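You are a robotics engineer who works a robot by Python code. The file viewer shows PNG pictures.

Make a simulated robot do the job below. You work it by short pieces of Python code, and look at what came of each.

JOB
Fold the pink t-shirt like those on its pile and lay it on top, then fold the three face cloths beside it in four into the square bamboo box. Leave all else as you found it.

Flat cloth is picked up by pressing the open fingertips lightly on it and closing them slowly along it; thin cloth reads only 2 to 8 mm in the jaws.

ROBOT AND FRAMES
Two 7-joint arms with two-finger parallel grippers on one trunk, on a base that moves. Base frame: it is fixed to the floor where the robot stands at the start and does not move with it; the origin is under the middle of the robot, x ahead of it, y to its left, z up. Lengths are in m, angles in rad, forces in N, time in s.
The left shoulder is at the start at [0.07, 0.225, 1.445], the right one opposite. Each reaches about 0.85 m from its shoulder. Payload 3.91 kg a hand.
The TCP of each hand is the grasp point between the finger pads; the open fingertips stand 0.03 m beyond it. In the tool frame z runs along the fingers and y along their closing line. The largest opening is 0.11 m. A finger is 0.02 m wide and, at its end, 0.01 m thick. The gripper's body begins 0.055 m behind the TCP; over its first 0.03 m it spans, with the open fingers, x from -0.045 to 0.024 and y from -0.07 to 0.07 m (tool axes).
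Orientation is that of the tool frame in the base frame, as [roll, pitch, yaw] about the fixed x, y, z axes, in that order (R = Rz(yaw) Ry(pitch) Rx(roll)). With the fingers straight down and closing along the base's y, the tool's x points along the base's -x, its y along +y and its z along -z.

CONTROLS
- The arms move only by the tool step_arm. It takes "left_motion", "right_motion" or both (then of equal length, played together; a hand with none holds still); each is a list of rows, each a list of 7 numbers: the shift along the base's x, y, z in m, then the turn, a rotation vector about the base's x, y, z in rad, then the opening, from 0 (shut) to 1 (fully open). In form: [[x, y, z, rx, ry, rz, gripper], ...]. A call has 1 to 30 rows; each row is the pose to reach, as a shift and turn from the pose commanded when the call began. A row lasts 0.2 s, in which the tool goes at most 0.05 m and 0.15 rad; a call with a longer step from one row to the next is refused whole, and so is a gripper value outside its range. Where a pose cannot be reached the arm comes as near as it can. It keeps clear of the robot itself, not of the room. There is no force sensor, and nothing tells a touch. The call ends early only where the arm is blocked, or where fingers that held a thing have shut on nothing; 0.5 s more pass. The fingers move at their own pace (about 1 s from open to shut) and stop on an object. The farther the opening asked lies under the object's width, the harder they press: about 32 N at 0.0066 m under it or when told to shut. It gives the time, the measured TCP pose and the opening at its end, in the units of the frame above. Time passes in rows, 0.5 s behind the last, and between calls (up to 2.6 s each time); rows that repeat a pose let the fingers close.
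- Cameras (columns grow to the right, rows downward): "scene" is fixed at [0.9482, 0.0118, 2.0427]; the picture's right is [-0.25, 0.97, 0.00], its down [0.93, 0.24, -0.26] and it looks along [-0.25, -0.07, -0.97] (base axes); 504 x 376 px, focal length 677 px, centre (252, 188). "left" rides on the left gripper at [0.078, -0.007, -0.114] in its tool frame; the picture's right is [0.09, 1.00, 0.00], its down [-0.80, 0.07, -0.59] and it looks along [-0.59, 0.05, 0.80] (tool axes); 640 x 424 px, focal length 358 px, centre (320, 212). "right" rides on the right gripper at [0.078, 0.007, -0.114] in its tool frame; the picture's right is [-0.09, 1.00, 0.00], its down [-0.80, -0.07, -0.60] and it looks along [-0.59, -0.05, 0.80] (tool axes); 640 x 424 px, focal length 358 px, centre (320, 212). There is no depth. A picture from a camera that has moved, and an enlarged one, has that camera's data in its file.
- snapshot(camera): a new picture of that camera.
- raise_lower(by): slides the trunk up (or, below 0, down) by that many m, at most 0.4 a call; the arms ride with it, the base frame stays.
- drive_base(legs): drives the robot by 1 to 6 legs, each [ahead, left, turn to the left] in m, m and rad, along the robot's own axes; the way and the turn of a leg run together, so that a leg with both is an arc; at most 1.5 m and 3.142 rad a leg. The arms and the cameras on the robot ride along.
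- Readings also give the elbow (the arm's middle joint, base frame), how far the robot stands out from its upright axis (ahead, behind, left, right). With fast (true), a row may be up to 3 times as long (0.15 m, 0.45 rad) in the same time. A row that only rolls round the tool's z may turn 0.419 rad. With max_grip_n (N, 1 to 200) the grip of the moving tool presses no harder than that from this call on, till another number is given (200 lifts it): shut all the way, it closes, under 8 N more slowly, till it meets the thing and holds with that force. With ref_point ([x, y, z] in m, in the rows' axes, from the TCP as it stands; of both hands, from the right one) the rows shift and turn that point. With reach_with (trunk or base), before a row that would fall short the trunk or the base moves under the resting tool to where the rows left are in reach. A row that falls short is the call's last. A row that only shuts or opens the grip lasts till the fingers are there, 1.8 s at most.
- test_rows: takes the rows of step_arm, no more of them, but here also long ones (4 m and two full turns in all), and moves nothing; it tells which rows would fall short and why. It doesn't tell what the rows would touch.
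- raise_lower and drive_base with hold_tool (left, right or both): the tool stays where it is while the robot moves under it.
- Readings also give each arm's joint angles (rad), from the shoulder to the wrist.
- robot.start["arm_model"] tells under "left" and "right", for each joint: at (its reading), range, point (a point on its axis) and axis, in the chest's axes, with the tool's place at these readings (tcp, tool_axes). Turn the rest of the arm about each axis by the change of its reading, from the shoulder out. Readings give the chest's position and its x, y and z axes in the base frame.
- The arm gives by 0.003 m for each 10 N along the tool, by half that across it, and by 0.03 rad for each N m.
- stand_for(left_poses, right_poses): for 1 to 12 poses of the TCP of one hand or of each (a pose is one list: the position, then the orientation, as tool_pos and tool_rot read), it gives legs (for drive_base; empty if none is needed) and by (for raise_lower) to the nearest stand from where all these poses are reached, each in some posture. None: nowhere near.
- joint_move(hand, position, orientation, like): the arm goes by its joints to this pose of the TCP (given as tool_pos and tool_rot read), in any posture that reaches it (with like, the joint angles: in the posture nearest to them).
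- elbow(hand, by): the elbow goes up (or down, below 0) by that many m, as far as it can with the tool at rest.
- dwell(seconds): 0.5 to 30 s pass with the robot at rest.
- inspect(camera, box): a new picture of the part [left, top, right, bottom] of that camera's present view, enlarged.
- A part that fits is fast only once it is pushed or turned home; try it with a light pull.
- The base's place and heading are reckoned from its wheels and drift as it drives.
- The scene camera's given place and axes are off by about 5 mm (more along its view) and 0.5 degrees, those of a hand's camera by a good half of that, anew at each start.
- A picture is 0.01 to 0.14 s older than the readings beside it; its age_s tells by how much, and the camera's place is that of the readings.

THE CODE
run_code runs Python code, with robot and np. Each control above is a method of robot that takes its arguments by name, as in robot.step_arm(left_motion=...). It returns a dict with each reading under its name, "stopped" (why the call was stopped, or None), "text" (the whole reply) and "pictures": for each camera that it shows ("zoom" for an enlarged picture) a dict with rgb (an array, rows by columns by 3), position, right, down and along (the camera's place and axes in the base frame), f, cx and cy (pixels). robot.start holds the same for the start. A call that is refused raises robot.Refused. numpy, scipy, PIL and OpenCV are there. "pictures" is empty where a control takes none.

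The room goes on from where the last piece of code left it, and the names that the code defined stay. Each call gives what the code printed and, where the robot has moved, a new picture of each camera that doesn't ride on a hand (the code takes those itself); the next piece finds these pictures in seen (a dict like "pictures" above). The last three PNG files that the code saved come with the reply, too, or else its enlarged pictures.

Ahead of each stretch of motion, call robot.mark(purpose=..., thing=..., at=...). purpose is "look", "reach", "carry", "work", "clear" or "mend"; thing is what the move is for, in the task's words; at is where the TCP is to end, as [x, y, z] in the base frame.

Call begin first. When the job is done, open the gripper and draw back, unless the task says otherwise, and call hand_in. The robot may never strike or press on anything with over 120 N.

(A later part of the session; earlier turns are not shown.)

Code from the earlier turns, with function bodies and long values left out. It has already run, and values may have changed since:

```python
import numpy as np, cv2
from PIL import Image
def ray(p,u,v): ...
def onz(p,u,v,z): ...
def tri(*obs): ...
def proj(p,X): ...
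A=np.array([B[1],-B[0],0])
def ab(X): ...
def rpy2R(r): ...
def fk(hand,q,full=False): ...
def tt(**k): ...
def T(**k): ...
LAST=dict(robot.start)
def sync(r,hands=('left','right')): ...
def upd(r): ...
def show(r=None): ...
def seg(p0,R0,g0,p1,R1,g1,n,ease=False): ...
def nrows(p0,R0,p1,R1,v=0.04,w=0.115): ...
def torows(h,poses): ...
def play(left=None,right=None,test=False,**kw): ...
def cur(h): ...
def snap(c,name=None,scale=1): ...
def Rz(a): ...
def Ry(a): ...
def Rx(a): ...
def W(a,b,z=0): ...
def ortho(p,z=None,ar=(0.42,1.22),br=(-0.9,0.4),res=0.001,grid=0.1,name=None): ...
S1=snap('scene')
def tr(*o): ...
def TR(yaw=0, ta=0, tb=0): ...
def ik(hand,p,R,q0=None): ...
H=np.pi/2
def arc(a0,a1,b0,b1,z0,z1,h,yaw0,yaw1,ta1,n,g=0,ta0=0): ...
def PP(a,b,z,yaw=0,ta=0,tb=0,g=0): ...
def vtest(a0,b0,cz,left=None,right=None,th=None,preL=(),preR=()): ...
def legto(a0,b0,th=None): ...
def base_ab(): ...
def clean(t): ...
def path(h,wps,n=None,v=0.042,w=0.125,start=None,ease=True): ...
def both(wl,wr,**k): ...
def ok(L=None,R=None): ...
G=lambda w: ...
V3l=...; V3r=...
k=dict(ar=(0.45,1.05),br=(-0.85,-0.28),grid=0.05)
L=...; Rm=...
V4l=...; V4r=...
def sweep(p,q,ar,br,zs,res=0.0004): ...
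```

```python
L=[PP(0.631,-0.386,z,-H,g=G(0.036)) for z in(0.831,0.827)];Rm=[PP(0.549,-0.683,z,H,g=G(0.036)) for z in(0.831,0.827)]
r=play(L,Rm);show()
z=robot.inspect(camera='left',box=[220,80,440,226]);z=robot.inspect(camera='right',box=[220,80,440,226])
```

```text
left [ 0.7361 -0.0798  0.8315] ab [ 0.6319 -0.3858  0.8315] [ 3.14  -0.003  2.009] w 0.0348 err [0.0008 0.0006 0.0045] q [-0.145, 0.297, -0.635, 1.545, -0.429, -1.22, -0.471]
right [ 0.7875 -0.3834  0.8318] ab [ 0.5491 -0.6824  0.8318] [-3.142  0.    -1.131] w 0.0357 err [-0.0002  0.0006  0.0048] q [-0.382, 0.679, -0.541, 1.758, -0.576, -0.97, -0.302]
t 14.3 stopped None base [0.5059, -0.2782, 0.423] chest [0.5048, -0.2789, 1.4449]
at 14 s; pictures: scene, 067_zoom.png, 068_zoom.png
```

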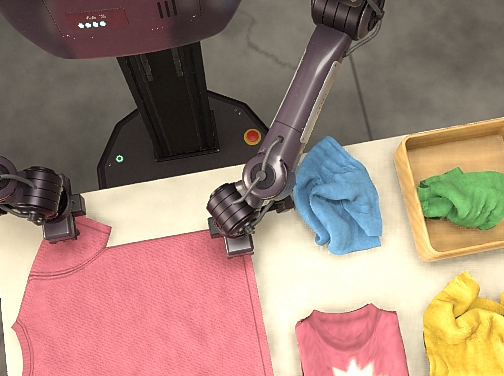

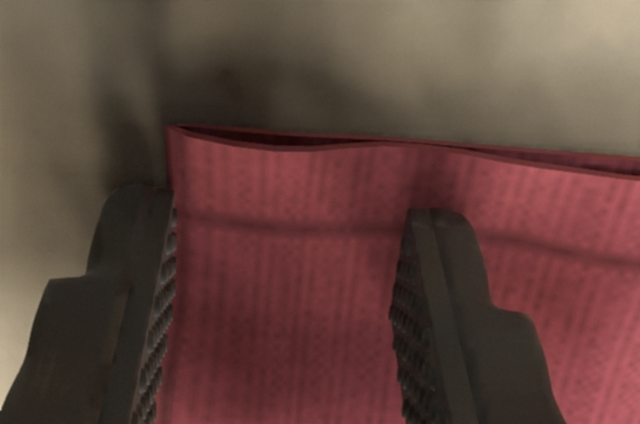

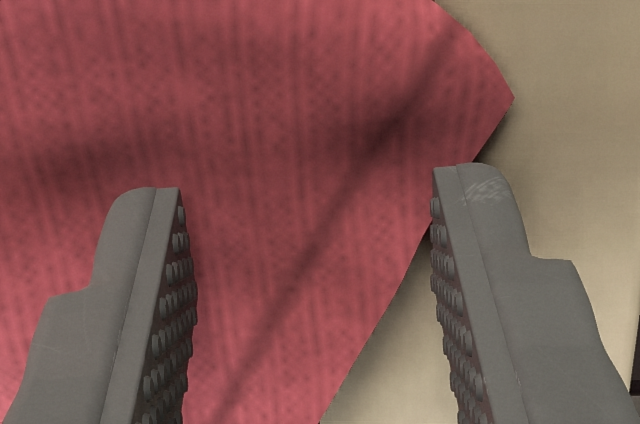

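```python
ZT=0.801;ZP=0.8298
def pinch(h,shift,w0,z=None,n=4):
    # close from w0; TCP moves by shift (world vector), one row behind the fingers
    p,R,g=cur(h)
    if z is not None: p[2]=z
    ws=list(np.linspace(w0,0.013,n+1)[1:])+[0,0,0]
    out=[];prev=w0
    for w in ws:
        out.append((p+np.array(shift)*(1-prev/w0),R,G(w)));prev=w
    return out
robot.mark(purpose='work',thing='pink t-shirt, near side',at=W(0.565,-0.683,0.83).tolist())
r=play(pinch('left',A*0.015,0.036,ZP),pinch('right',A*0.015,0.036,ZP));show()
z=robot.inspect(camera='left',box=[180,60,480,260]);z=robot.inspect(camera='right',box=[180,60,480,260])
```

```text
left [ 0.7486 -0.0736  0.832 ] ab [ 0.6459 -0.3855  0.832 ] [-3.142  0.002  2.011] w 0.0039 err [-0.0003  0.0004  0.0022] q [-0.124, 0.271, -0.602, 1.517, -0.457, -1.225, -0.482]
right [ 0.7991 -0.3779  0.832 ] ab [ 0.5619 -0.6824  0.832 ] [ 3.138  0.002 -1.127] w 0.0029 err [-0.0022 -0.0003  0.0022] q [-0.353, 0.654, -0.518, 1.737, -0.628, -0.979, -0.295]
t 16.3 stopped None base [0.5059, -0.2782, 0.423] chest [0.5055, -0.2788, 1.4447]
at 17 s; pictures: scene, 071_zoom.png, 072_zoom.png
```

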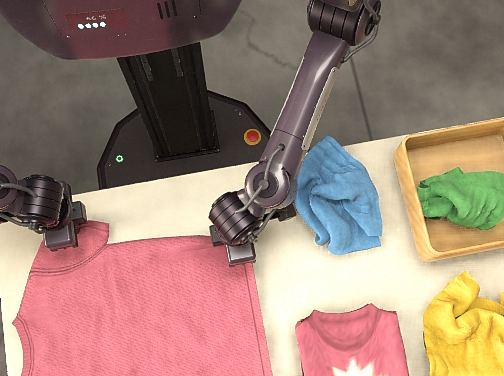

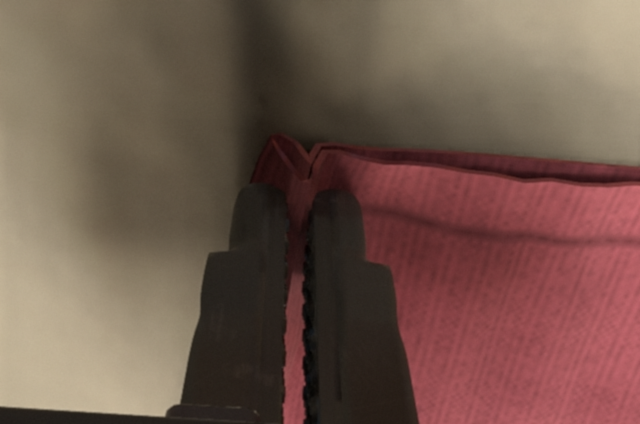

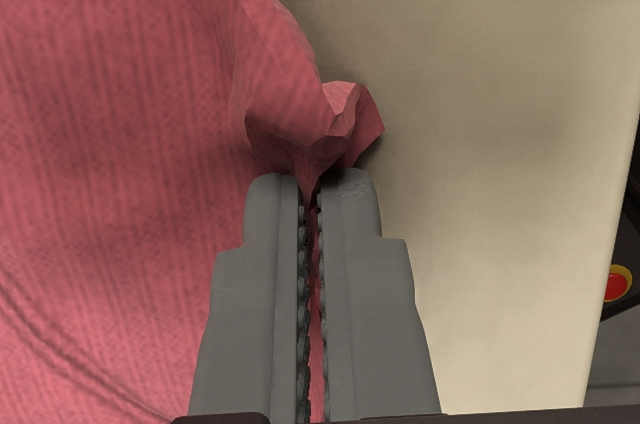

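```python
L=arc(0.646,0.735,-0.386,-0.386,0.832,0.845,0.036,-H,-H,-0.3,14)
Rm=arc(0.564,0.818,-0.683,-0.683,0.832,0.846,0.10,H,H,-0.3,14)
if ok(L,Rm):
    robot.mark(purpose='work',thing='pink t-shirt, fold near side in',at=Rm[-1][0].tolist())
    r=play(L,Rm);show()
    V5l=snap('left','left',1.6);V5r=snap('right','right',1.6);S5=snap('scene','scene',2)
```

```text
left [ 0.8288 -0.0354  0.8455] ab [ 0.7347 -0.3852  0.8455] [-2.84  -0.002  2.011] w 0.0039 err [-0.0006  0.0007  0.0005] q [0.18, -0.072, -0.18, 1.061, -0.653, -1.534, -0.71]
right [ 1.0299 -0.2703  0.8454] ab [ 0.8166 -0.6833  0.8454] [ 2.838 -0.002 -1.127] w 0.0027 err [-0.0011 -0.0009 -0.0006] q [0.806, 0.119, -0.574, 0.216, -1.079, -0.935, -0.424]
t 21.4 stopped None base [0.5059, -0.2782, 0.423] chest [0.5099, -0.2772, 1.4451]
at 22 s; pictures: scene, left.png, right.png, scene.png
```

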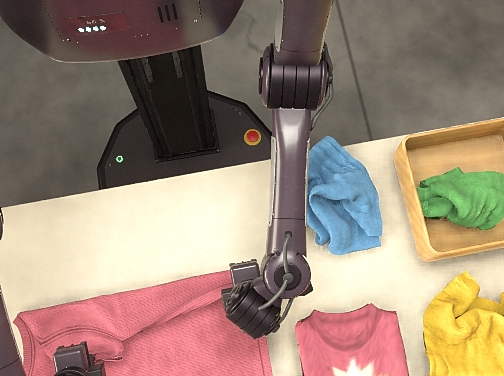

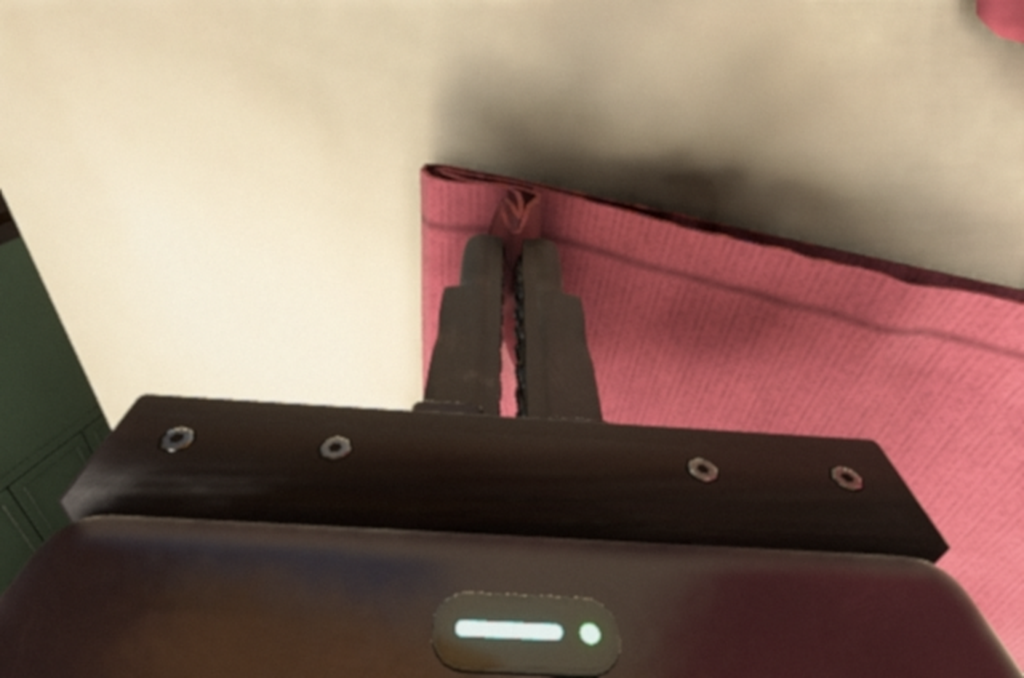

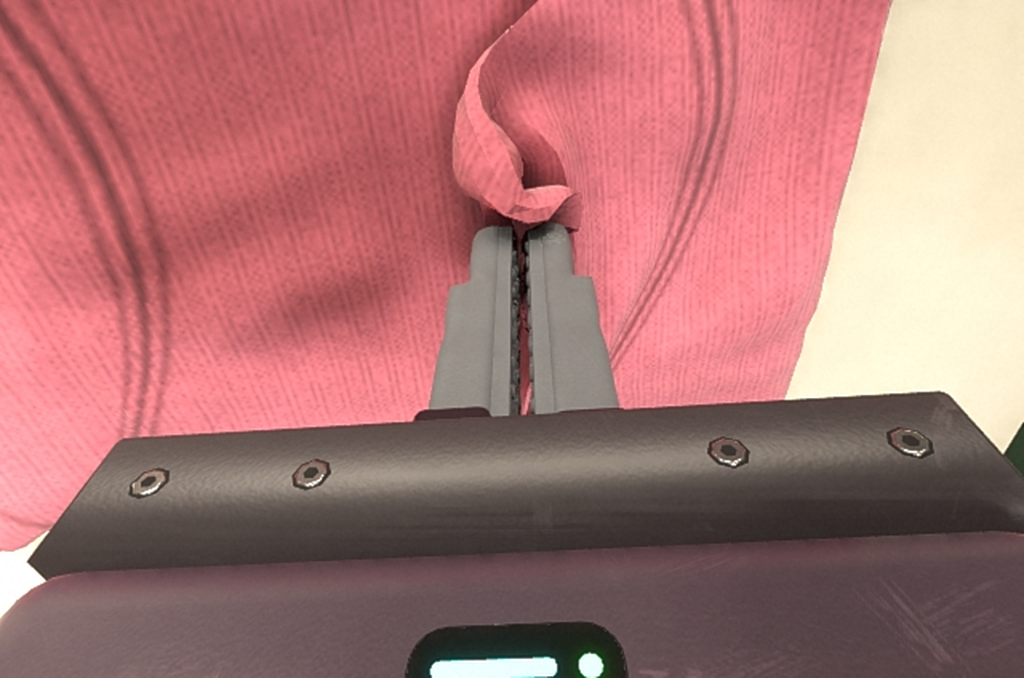

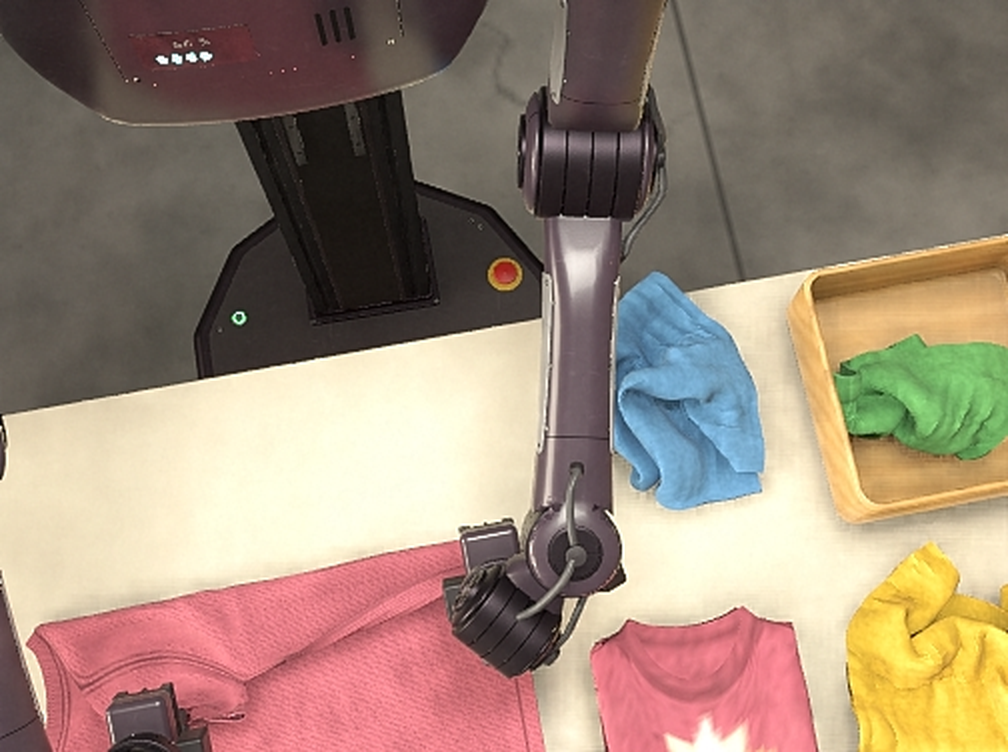

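```python
k=dict(ar=(0.55,0.95),br=(-0.85,-0.28),grid=0.05,res=0.0007)
Image.fromarray(np.vstack([ortho(S1,z=0.806,**k),ortho(S5,z=0.806,**k)])).save('a.png')
Image.fromarray(np.vstack([ortho(V5l,z=0.806,**k),ortho(V5r,z=0.806,**k)])).save('b.png')
```

```text
at 22 s; pictures: a.png, b.png
```

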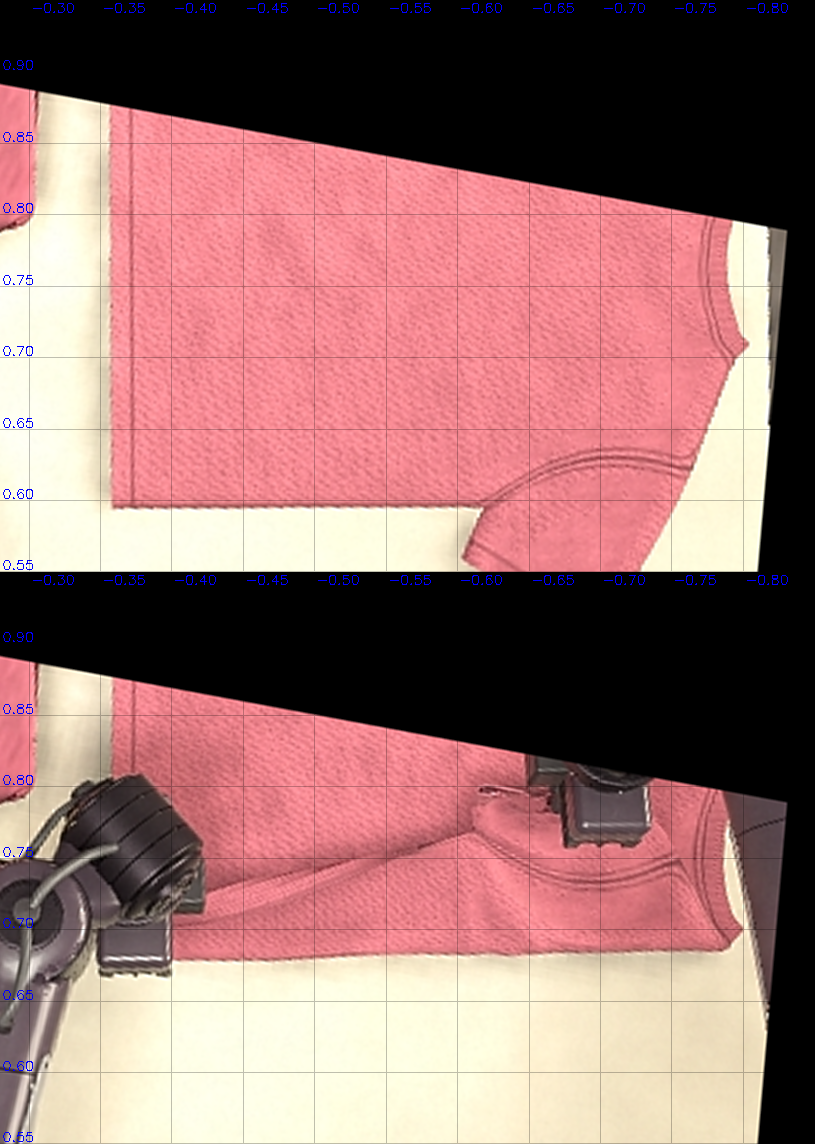

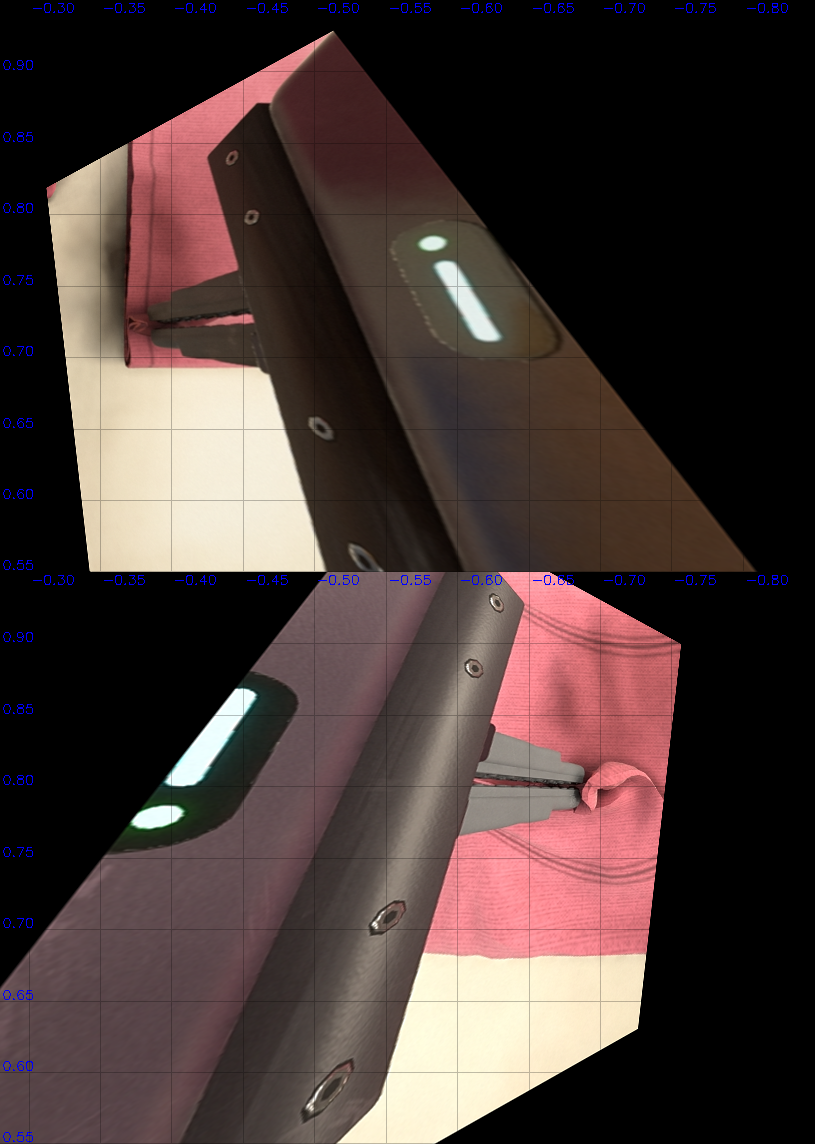

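```python
L=[PP(0.733,-0.386,0.845,-H,-0.25,g=G(0.014)),PP(0.734,-0.386,0.846,-H,-0.2,g=G(0.028)),PP(0.740,-0.386,0.846,-H,-0.12,g=G(0.04)),PP(0.752,-0.386,0.847,-H,-0.05,g=G(0.045)),PP(0.768,-0.386,0.849,-H,0,g=G(0.045)),PP(0.782,-0.386,0.858,-H,0,g=G(0.045)),PP(0.792,-0.384,0.878,-H,0.0,g=G(0.045)),PP(0.80,-0.38,0.90,-H,0.05,g=G(0.045))]
Rm=[PP(0.810,-0.683,0.846,H,-0.25,g=G(0.014)),PP(0.808,-0.683,0.847,H,-0.2,g=G(0.028)),PP(0.813,-0.683,0.848,H,-0.12,g=G(0.04)),PP(0.824,-0.683,0.850,H,-0.05,g=G(0.045)),PP(0.838,-0.683,0.853,H,0,g=G(0.045)),PP(0.850,-0.683,0.862,H,0,g=G(0.045)),PP(0.860,-0.683,0.882,H,0.0,g=G(0.045)),PP(0.868,-0.683,0.905,H,0.05,g=G(0.045))]
if ok(L,Rm):
    robot.mark(purpose='clear',thing='pink t-shirt, near side',at=Rm[-1][0].tolist())
    r=play(L,Rm);show()
    V6l=snap('left','left',1.6);V6r=snap('right','right',1.6);S6=snap('scene','scene',2)
```

```text
left [ 0.8848 -0.0031  0.9005] ab [ 0.7991 -0.3798  0.9005] [3.098 0.    2.011] w 0.0449 err [-0.0009 -0.0002  0.0005] q [0.154, 0.07, -0.337, 1.347, -0.606, -1.393, -0.627]
right [ 1.0749 -0.2483  0.9052] ab [ 0.8667 -0.6826  0.9052] [-3.094  0.    -1.133] w 0.045 err [-0.0014 -0.0002  0.0002] q [0.635, 0.394, -0.721, 0.96, -1.145, -0.843, -0.047]
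t 24.3 stopped None base [0.5059, -0.2782, 0.423] chest [0.5097, -0.2775, 1.4449]
at 24 s; pictures: scene, left.png, right.png, scene.png
```

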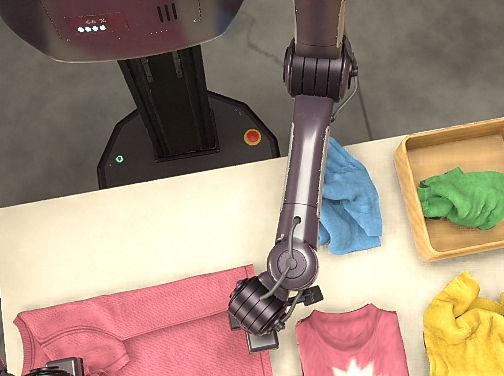

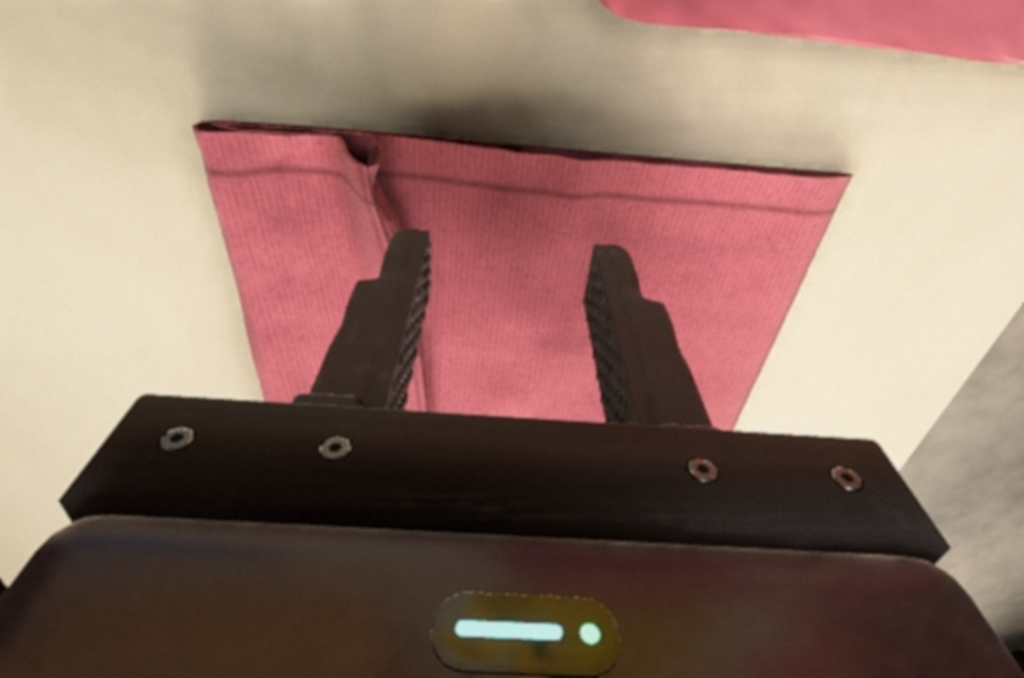

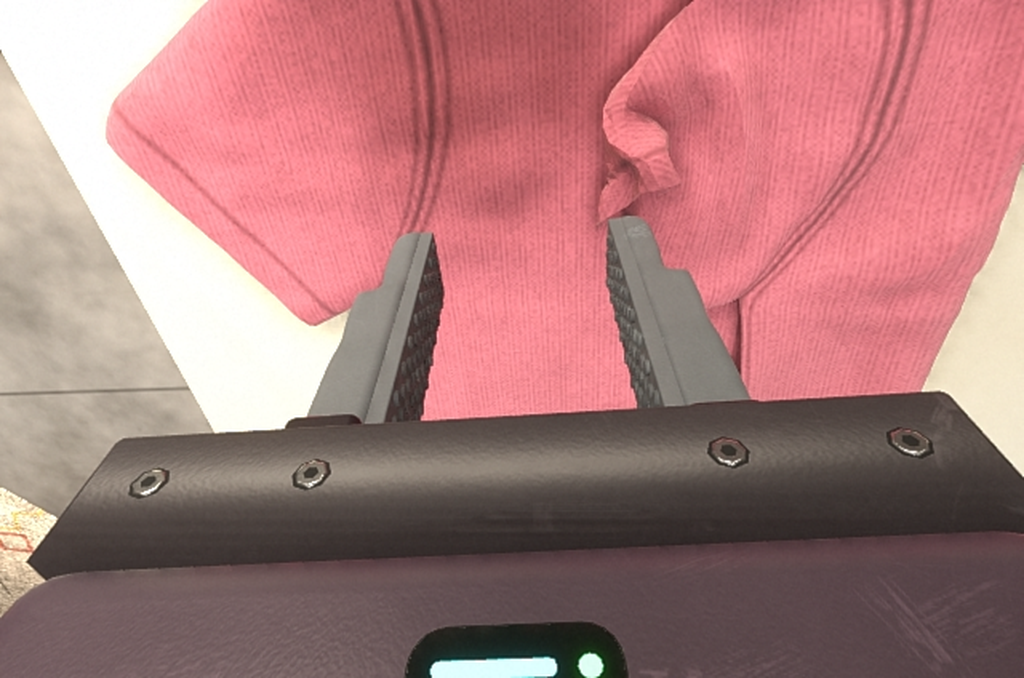

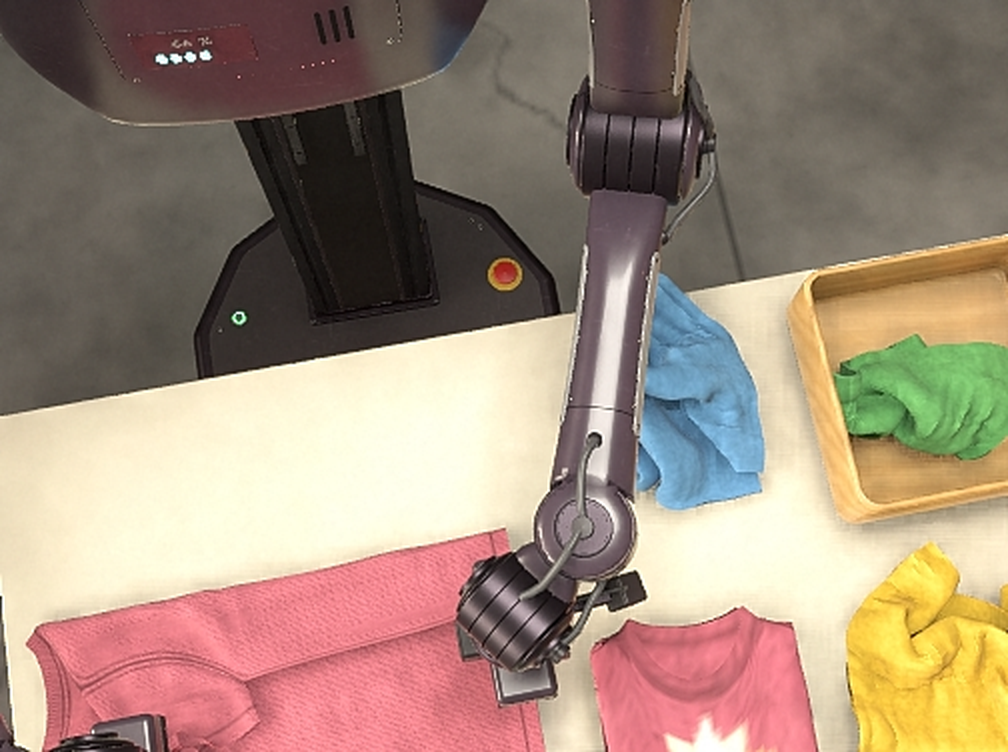

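```python
k=dict(ar=(0.62,1.08),br=(-0.85,-0.28),grid=0.05,res=0.0008)
Image.fromarray(np.hstack([ortho(V6l,z=0.804,**k),ortho(V6r,z=0.804,**k)])).save('a.png')
f=lambda V,u,v,z=0.803:ab(onz(V,u/1.6,v/1.6,z))
print('hem far',f(V6l,852,175),f(V6l,738,428),'fold',f(V6l,195,126),f(V6l,261,400),'table',f(V6l,1023,302,0.8))
print('tip',f(V6r,108,138),f(V6r,112,102),'cuff',f(V6r,313,326),'table',f(V6r,0,50,0.8),f(V6r,214,428,0.8),'fold',f(V6r,1023,150),f(V6r,925,385))
Rf=[PP(0.99,-0.683,0.9,H),PP(1.005,-0.683,0.83,H)]+arc(0.99,0.74,-0.683,-0.683,0.83,0.85,0.1,H,H,0.45,8)+[PP(0.68,-0.683,0.88,H,0.2)]
Lf=[PP(0.92,-0.386,0.9,-H),PP(0.925,-0.386,0.83,-H)]+arc(0.91,0.82,-0.386,-0.386,0.83,0.845,0.04,-H,-H,0.45,8)+[PP(0.76,-0.386,0.88,-H,0.2)]
for a0,b0,cz in [(0.42,-0.45,1.445),(0.44,-0.44,1.445),(0.41,-0.45,1.40),(0.41,-0.45,1.38),(0.39,-0.46,1.36)]:
    print(a0,b0,cz,clean(vtest(a0,b0,cz,Lf,Rf)))
```

```text
hem far [ 0.9359 -0.3721  0.803 ] [ 0.9358 -0.511   0.803 ] fold [ 0.6906 -0.3713  0.803 ] [ 0.6911 -0.5019  0.803 ] table [ 1.0474 -0.4266  0.8   ]
tip [ 1.0253 -0.7057  0.803 ] [ 1.0168 -0.7183  0.803 ] cuff [ 0.9717 -0.6136  0.803 ] table [ 1.0513 -0.7382  0.8   ] [ 1.051 -0.546  0.8  ] fold [ 0.6855 -0.6755  0.803 ] [ 0.683  -0.5622  0.803 ]
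0.42 -0.45 1.445 right hand would fall short: row 2 (row 2: the arm is stretched; short by 0.007 m and 0.0 rad;  )
0.44 -0.44 1.445 every row is in reach
0.41 -0.45 1.4 every row is in reach
0.41 -0.45 1.38 every row is in reach
0.39 -0.46 1.36 every row is in reach
at 24 s; pictures: scene, a.png
```

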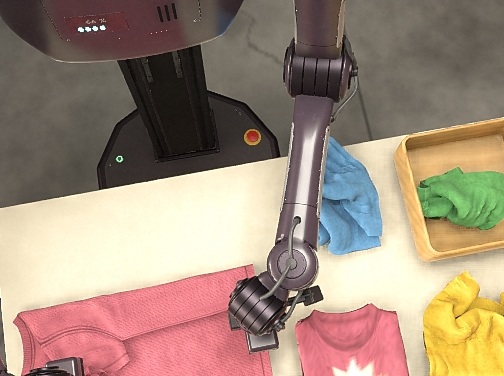

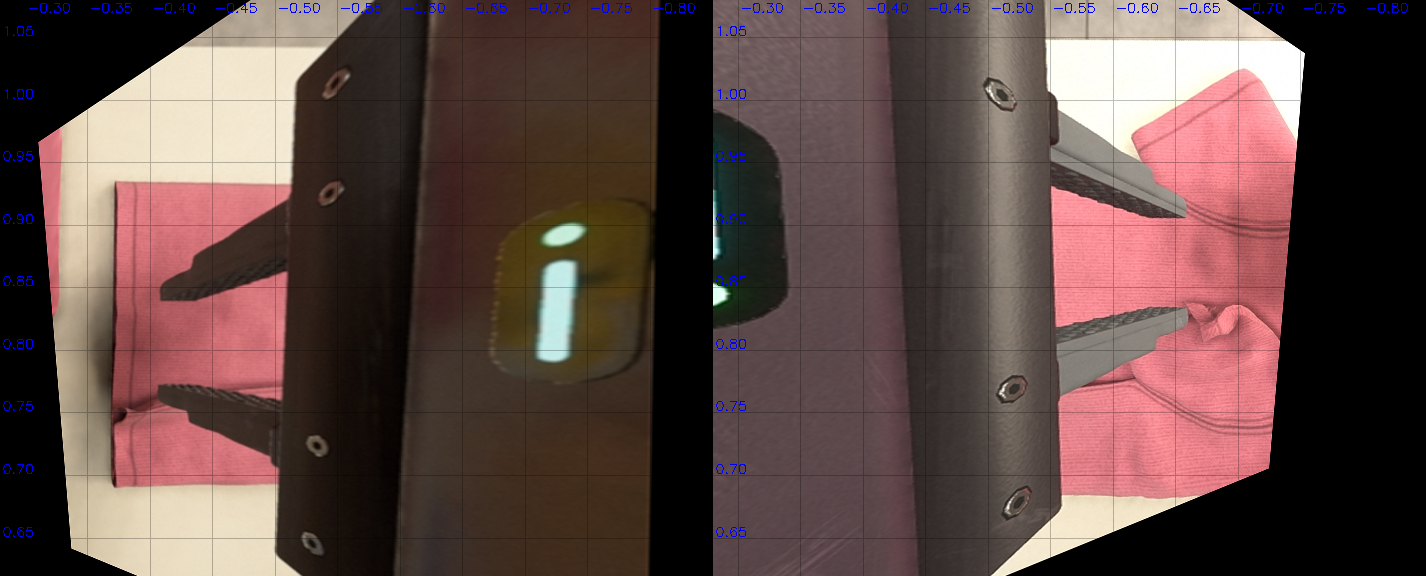

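```python
leg=legto(0.438,-0.445);print(leg)
robot.mark(purpose='reach',thing='pink t-shirt, far side',at=W(0.97,-0.66,0.905).tolist())
r=robot.drive_base(legs=[leg]);upd(r);sync(r);show();print(base_ab())
V7l=snap('left','left',1.6);V7r=snap('right','right',1.6)
k=dict(ar=(0.62,1.08),br=(-0.85,-0.28),grid=0.05,res=0.0008)
Image.fromarray(np.hstack([ortho(V7l,z=0.804,**k),ortho(V7r,z=0.804,**k)])).save('a.png')
```

```text
[0.09865581958223063, 0.02307950785689946, 0.017141915023280607]
left [0.9625 0.0664 0.8998] ab [ 0.8991 -0.35    0.8998] [3.094 0.002 2.026] w 0.0449 err [0. 0. 0.] q [0.15, 0.073, -0.34, 1.351, -0.604, -1.388, -0.625]
right [ 1.1567 -0.1753  0.9051] ab [ 0.9718 -0.6514  0.9051] [-3.096  0.    -1.115] w 0.045 err [0. 0. 0.] q [0.635, 0.396, -0.721, 0.963, -1.147, -0.843, -0.045]
t 26.2 stopped None base [0.5855, -0.2157, 0.439] chest [0.5926, -0.2137, 1.4448]
[ 0.4378 -0.4446 -0.0011]
at 26 s; pictures: scene, left.png, right.png, a.png
```

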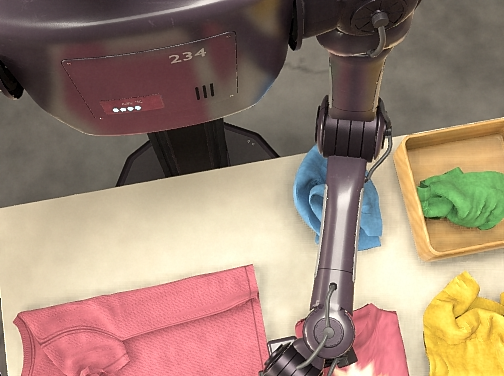

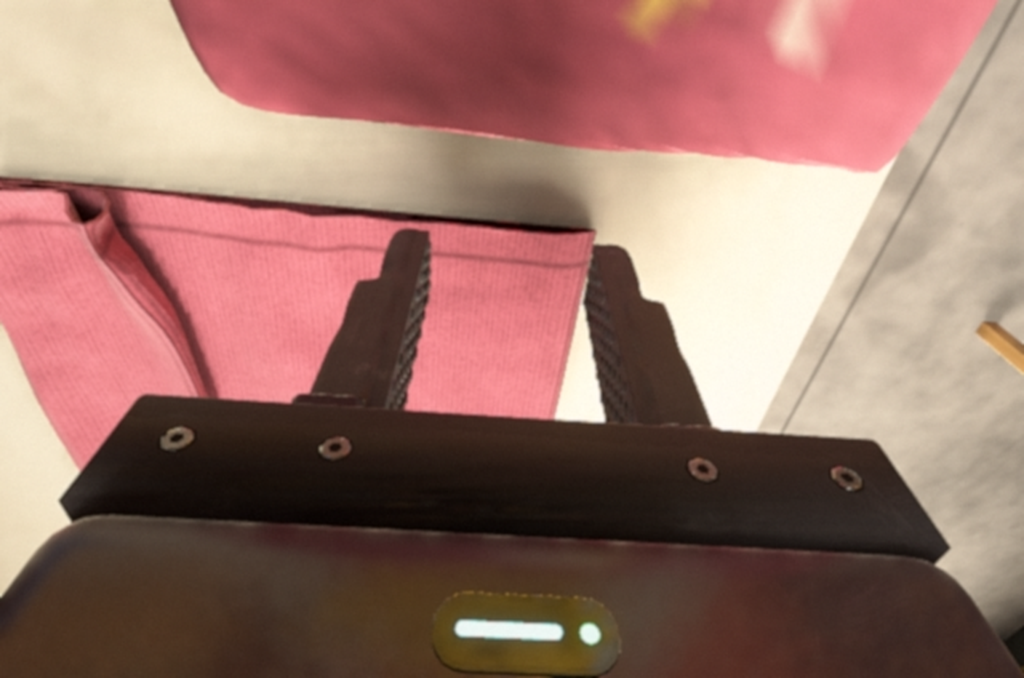

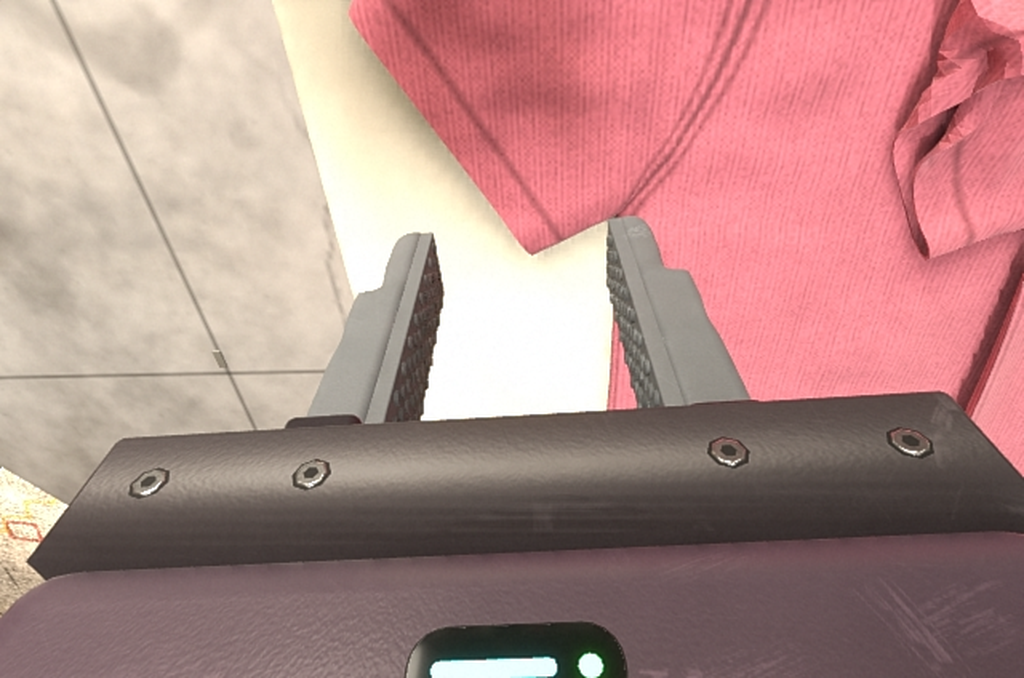

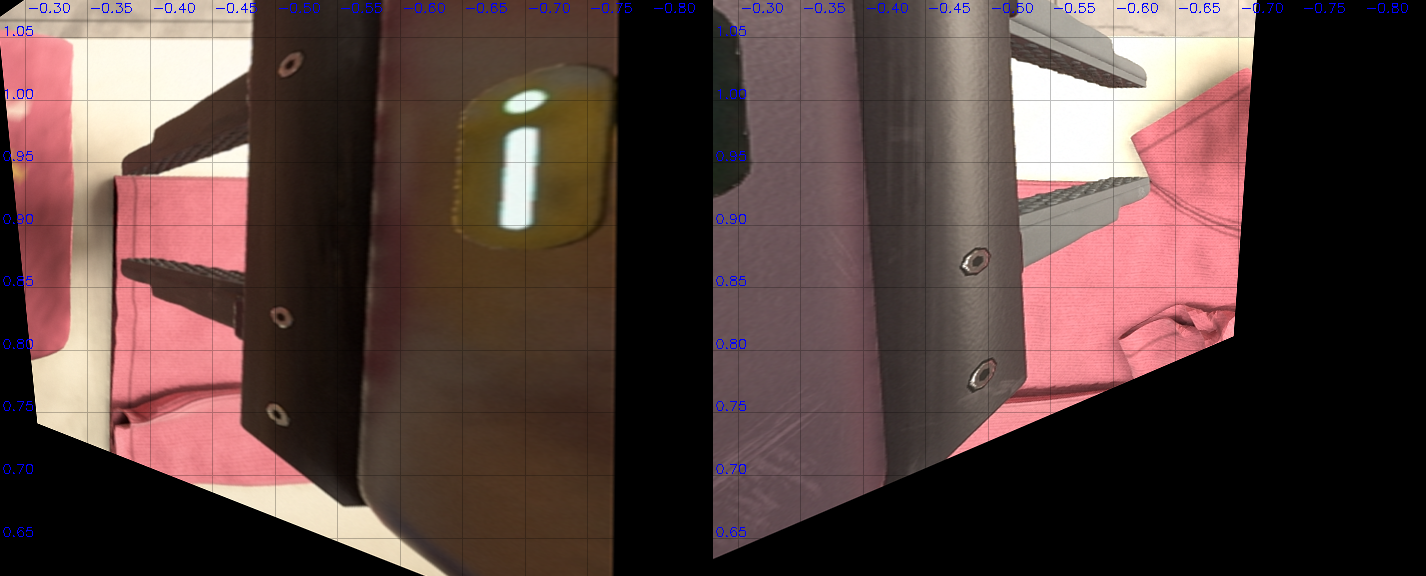

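```python
w0=0.030
L,Rm=both([PP(0.924,-0.387,0.858,-H,g=G(w0)),PP(0.924,-0.388,ZP,-H,g=G(w0))],[PP(1.002,-0.687,0.858,H,g=G(w0)),PP(1.002,-0.688,ZP,H,g=G(w0))],v=0.022)
if ok(L,Rm):
    robot.mark(purpose='reach',thing='pink t-shirt, far side',at=Rm[-1][0].tolist())
    r=play(L,Rm);show()
    V8l=snap('left','left',1.6);V8r=snap('right','right',1.6)
```

```text
left [1.0008 0.0424 0.8318] ab [ 0.9235 -0.388   0.8318] [ 3.142 -0.004  2.009] w 0.0288 err [-0.0004 -0.0003  0.002 ] q [0.394, -0.016, -0.513, 0.838, -0.443, -1.157, -0.679]
right [ 1.2016 -0.1939  0.8322] ab [ 1.0045 -0.6874  0.8322] [-3.14   0.002 -1.129] w 0.0293 err [0.002  0.0016 0.0024] q [0.864, 0.103, -0.499, 0.068, -0.609, -0.742, -0.859]
t 28.0 stopped None base [0.5854, -0.2158, 0.439] chest [0.5896, -0.2146, 1.445]
at 28 s; pictures: scene, left.png, right.png
```

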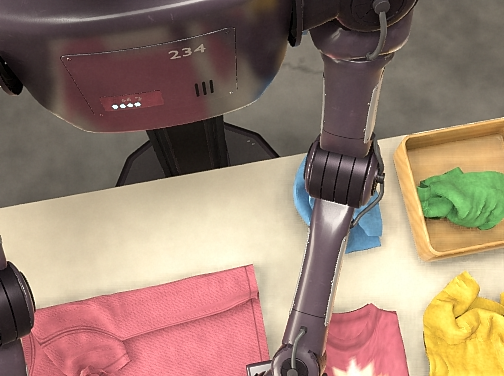

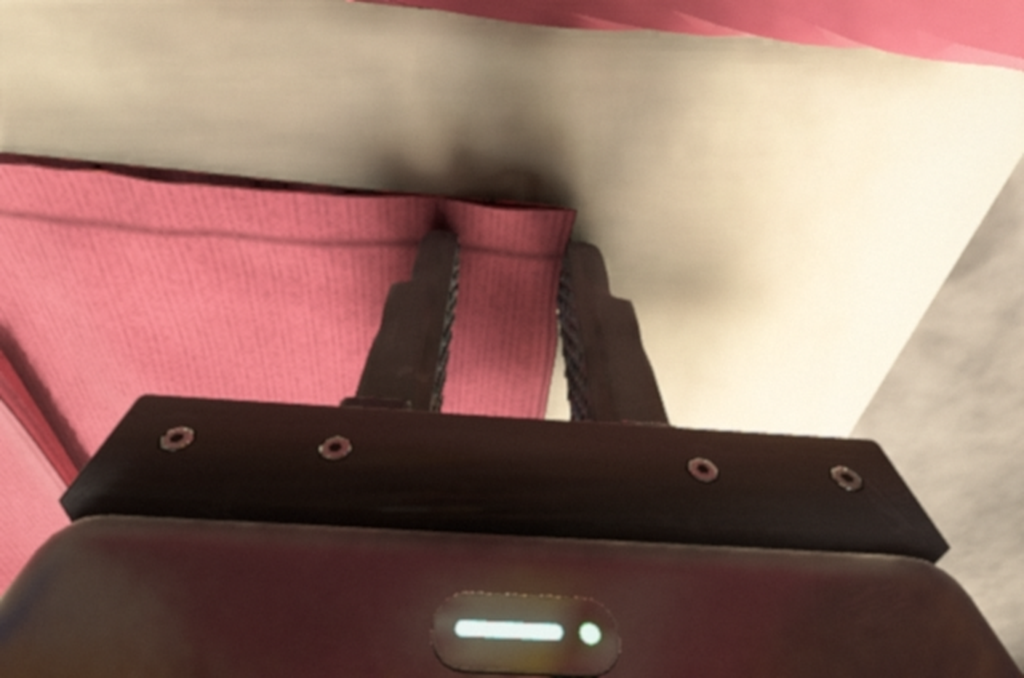

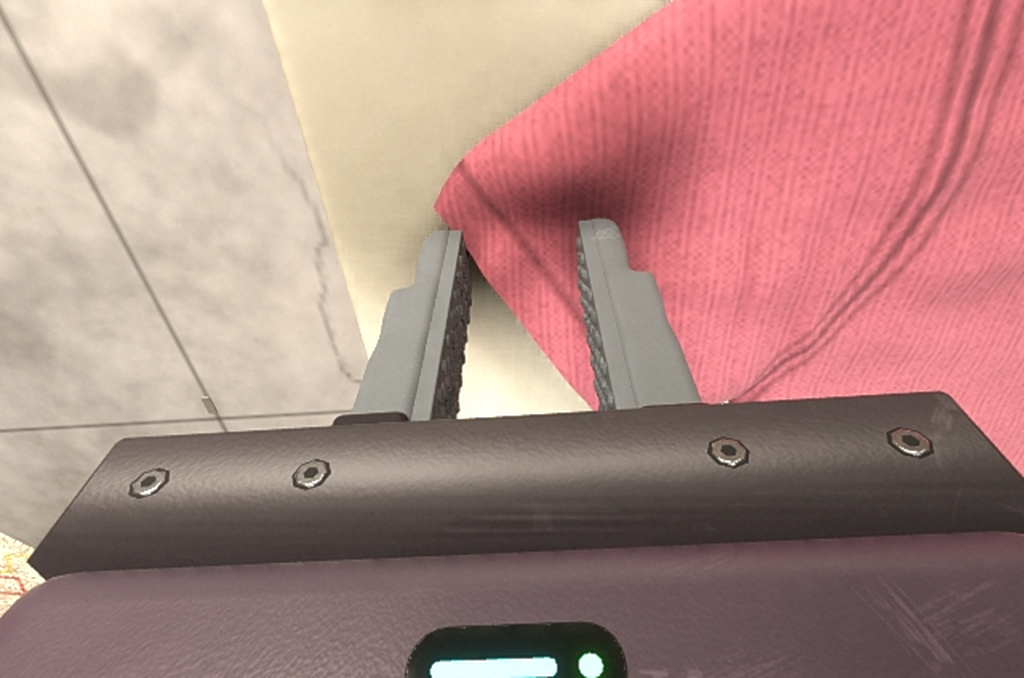

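```python
robot.mark(purpose='work',thing='pink t-shirt, far side',at=W(0.99,-0.688,0.83).tolist())
r=play(pinch('left',-A*0.012,w0,ZP,3),pinch('right',-A*0.012,w0,ZP,3));show()
z=robot.inspect(camera='left',box=[180,60,480,260]);z=robot.inspect(camera='right',box=[180,60,480,260])
```

```text
left [0.9912 0.0376 0.832 ] ab [ 0.9128 -0.3883  0.832 ] [ 3.14  -0.002  2.009] w 0.0043 err [0.0008 0.     0.0022] q [0.351, 0.003, -0.517, 0.908, -0.452, -1.175, -0.661]
right [ 1.1909 -0.1991  0.8323] ab [ 0.9926 -0.6875  0.8323] [-3.138  0.002 -1.126] w 0.0029 err [0.0021 0.0015 0.0025] q [0.733, 0.199, -0.564, 0.363, -0.752, -0.791, -0.654]
t 29.9 stopped None base [0.5855, -0.2157, 0.439] chest [0.5907, -0.2148, 1.4445]
at 30 s; pictures: scene, 102_zoom.png, 103_zoom.png
```

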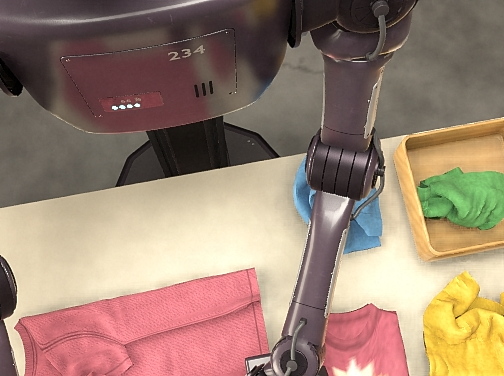

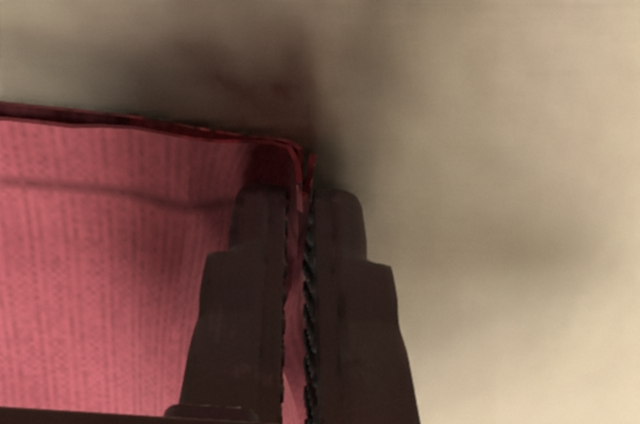

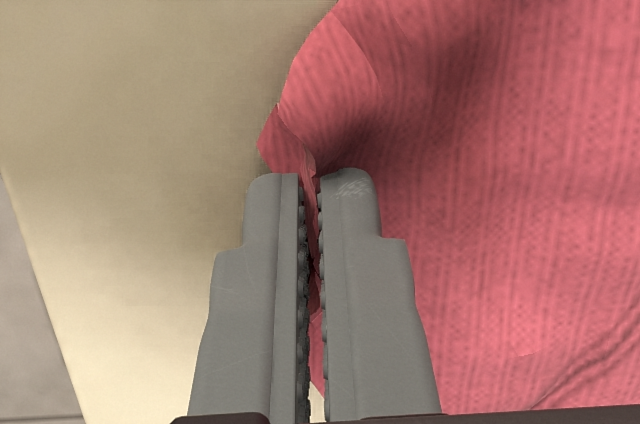

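```python
S9=snap('scene')
k=dict(ar=(0.62,0.92),br=(-0.85,-0.28),grid=0.05,res=0.0006)
Image.fromarray(np.vstack([ortho(S6,z=0.806,**k),ortho(S9,z=0.806,**k)])).save('a.png')
def near_edge(S,bs):
    im=ortho(S,0.806,(0.6,0.8),(-0.85,-0.28),0.0005,None).astype(float);m=(im[...,0]-im[...,1])>40
    return [round(0.8-0.0005*np.nonzero(m[:,int((-0.28-b)/0.0005)])[0].max(),4) for b in bs]
for S in(S6,S9): print(near_edge(S,[-0.37,-0.45,-0.55,-0.65,-0.75]))
```

```text
[np.float64(0.676), np.float64(0.678), np.float64(0.682), np.float64(0.6825), np.float64(0.685)]
[np.float64(0.683), np.float64(0.6835), np.float64(0.6885), np.float64(0.6905), np.float64(0.695)]
at 30 s; pictures: a.png
```

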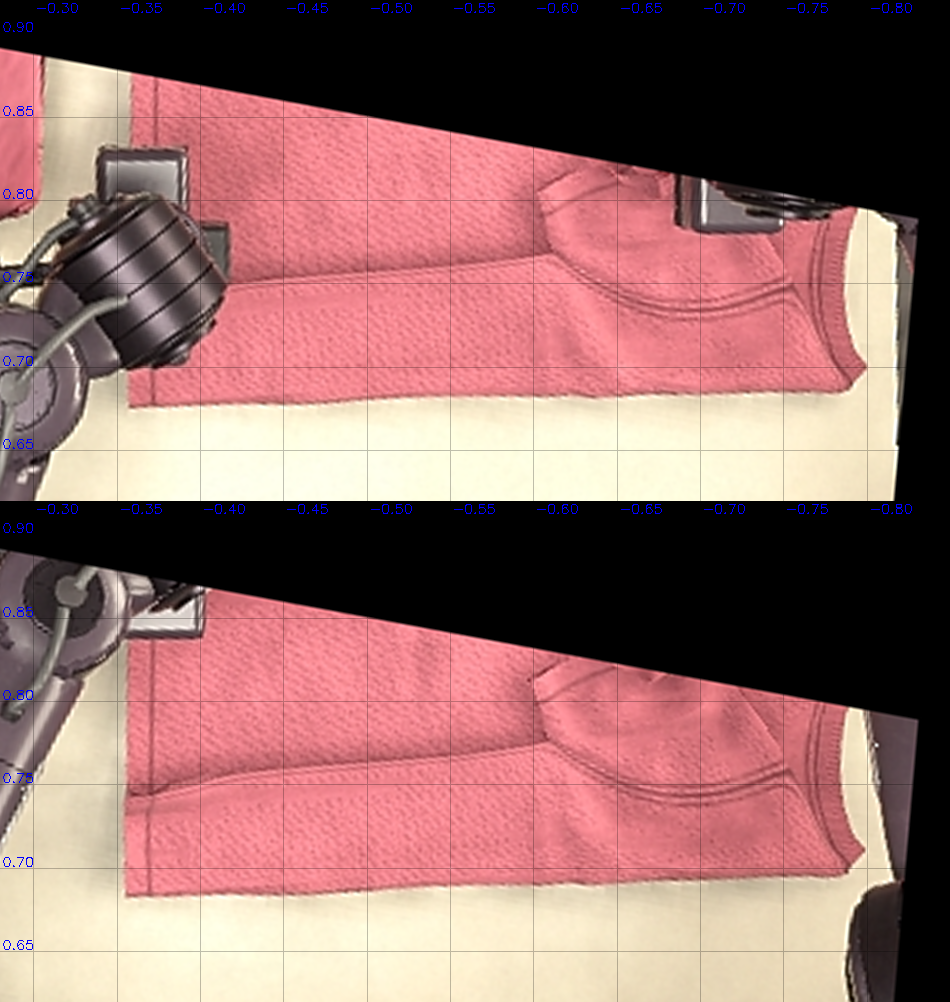

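```python
L=arc(0.912,0.817,-0.388,-0.388,0.832,0.844,0.036,-H,-H,0.65,14)
Rm=arc(0.990,0.744,-0.688,-0.688,0.832,0.853,0.095,H,H,0.65,14)
if ok(L,Rm):
    robot.mark(purpose='work',thing='pink t-shirt, fold far side in',at=Rm[-1][0].tolist())
    r=play(L,Rm);show()
    V9l=snap('left','left',1.6);V9r=snap('right','right',1.6);S9=snap('scene')
    k=dict(ar=(0.62,1.0),br=(-0.85,-0.28),grid=0.05,res=0.0008)
    Image.fromarray(np.hstack([ortho(V9l,z=0.808,**k),ortho(V9r,z=0.808,**k)])).save('a.png')
```

```text
left [ 0.9047 -0.003   0.8441] ab [ 0.8172 -0.3882  0.8441] [2.489 0.    2.012] w 0.0039 err [ 0.0003 -0.0001  0.0001] q [0.267, 0.443, -1.501, 1.44, 0.583, -0.887, -0.538]
right [ 0.9668 -0.3062  0.8531] ab [ 0.7442 -0.6889  0.8531] [-2.491 -0.004 -1.126] w 0.0025 err [ 0.0006 -0.0008  0.0001] q [-0.311, 0.857, -0.937, 1.731, 0.489, -0.527, -0.705]
t 33.9 stopped None base [0.5854, -0.2158, 0.439] chest [0.589, -0.216, 1.4443]
at 34 s; pictures: scene, left.png, right.png, a.png
```

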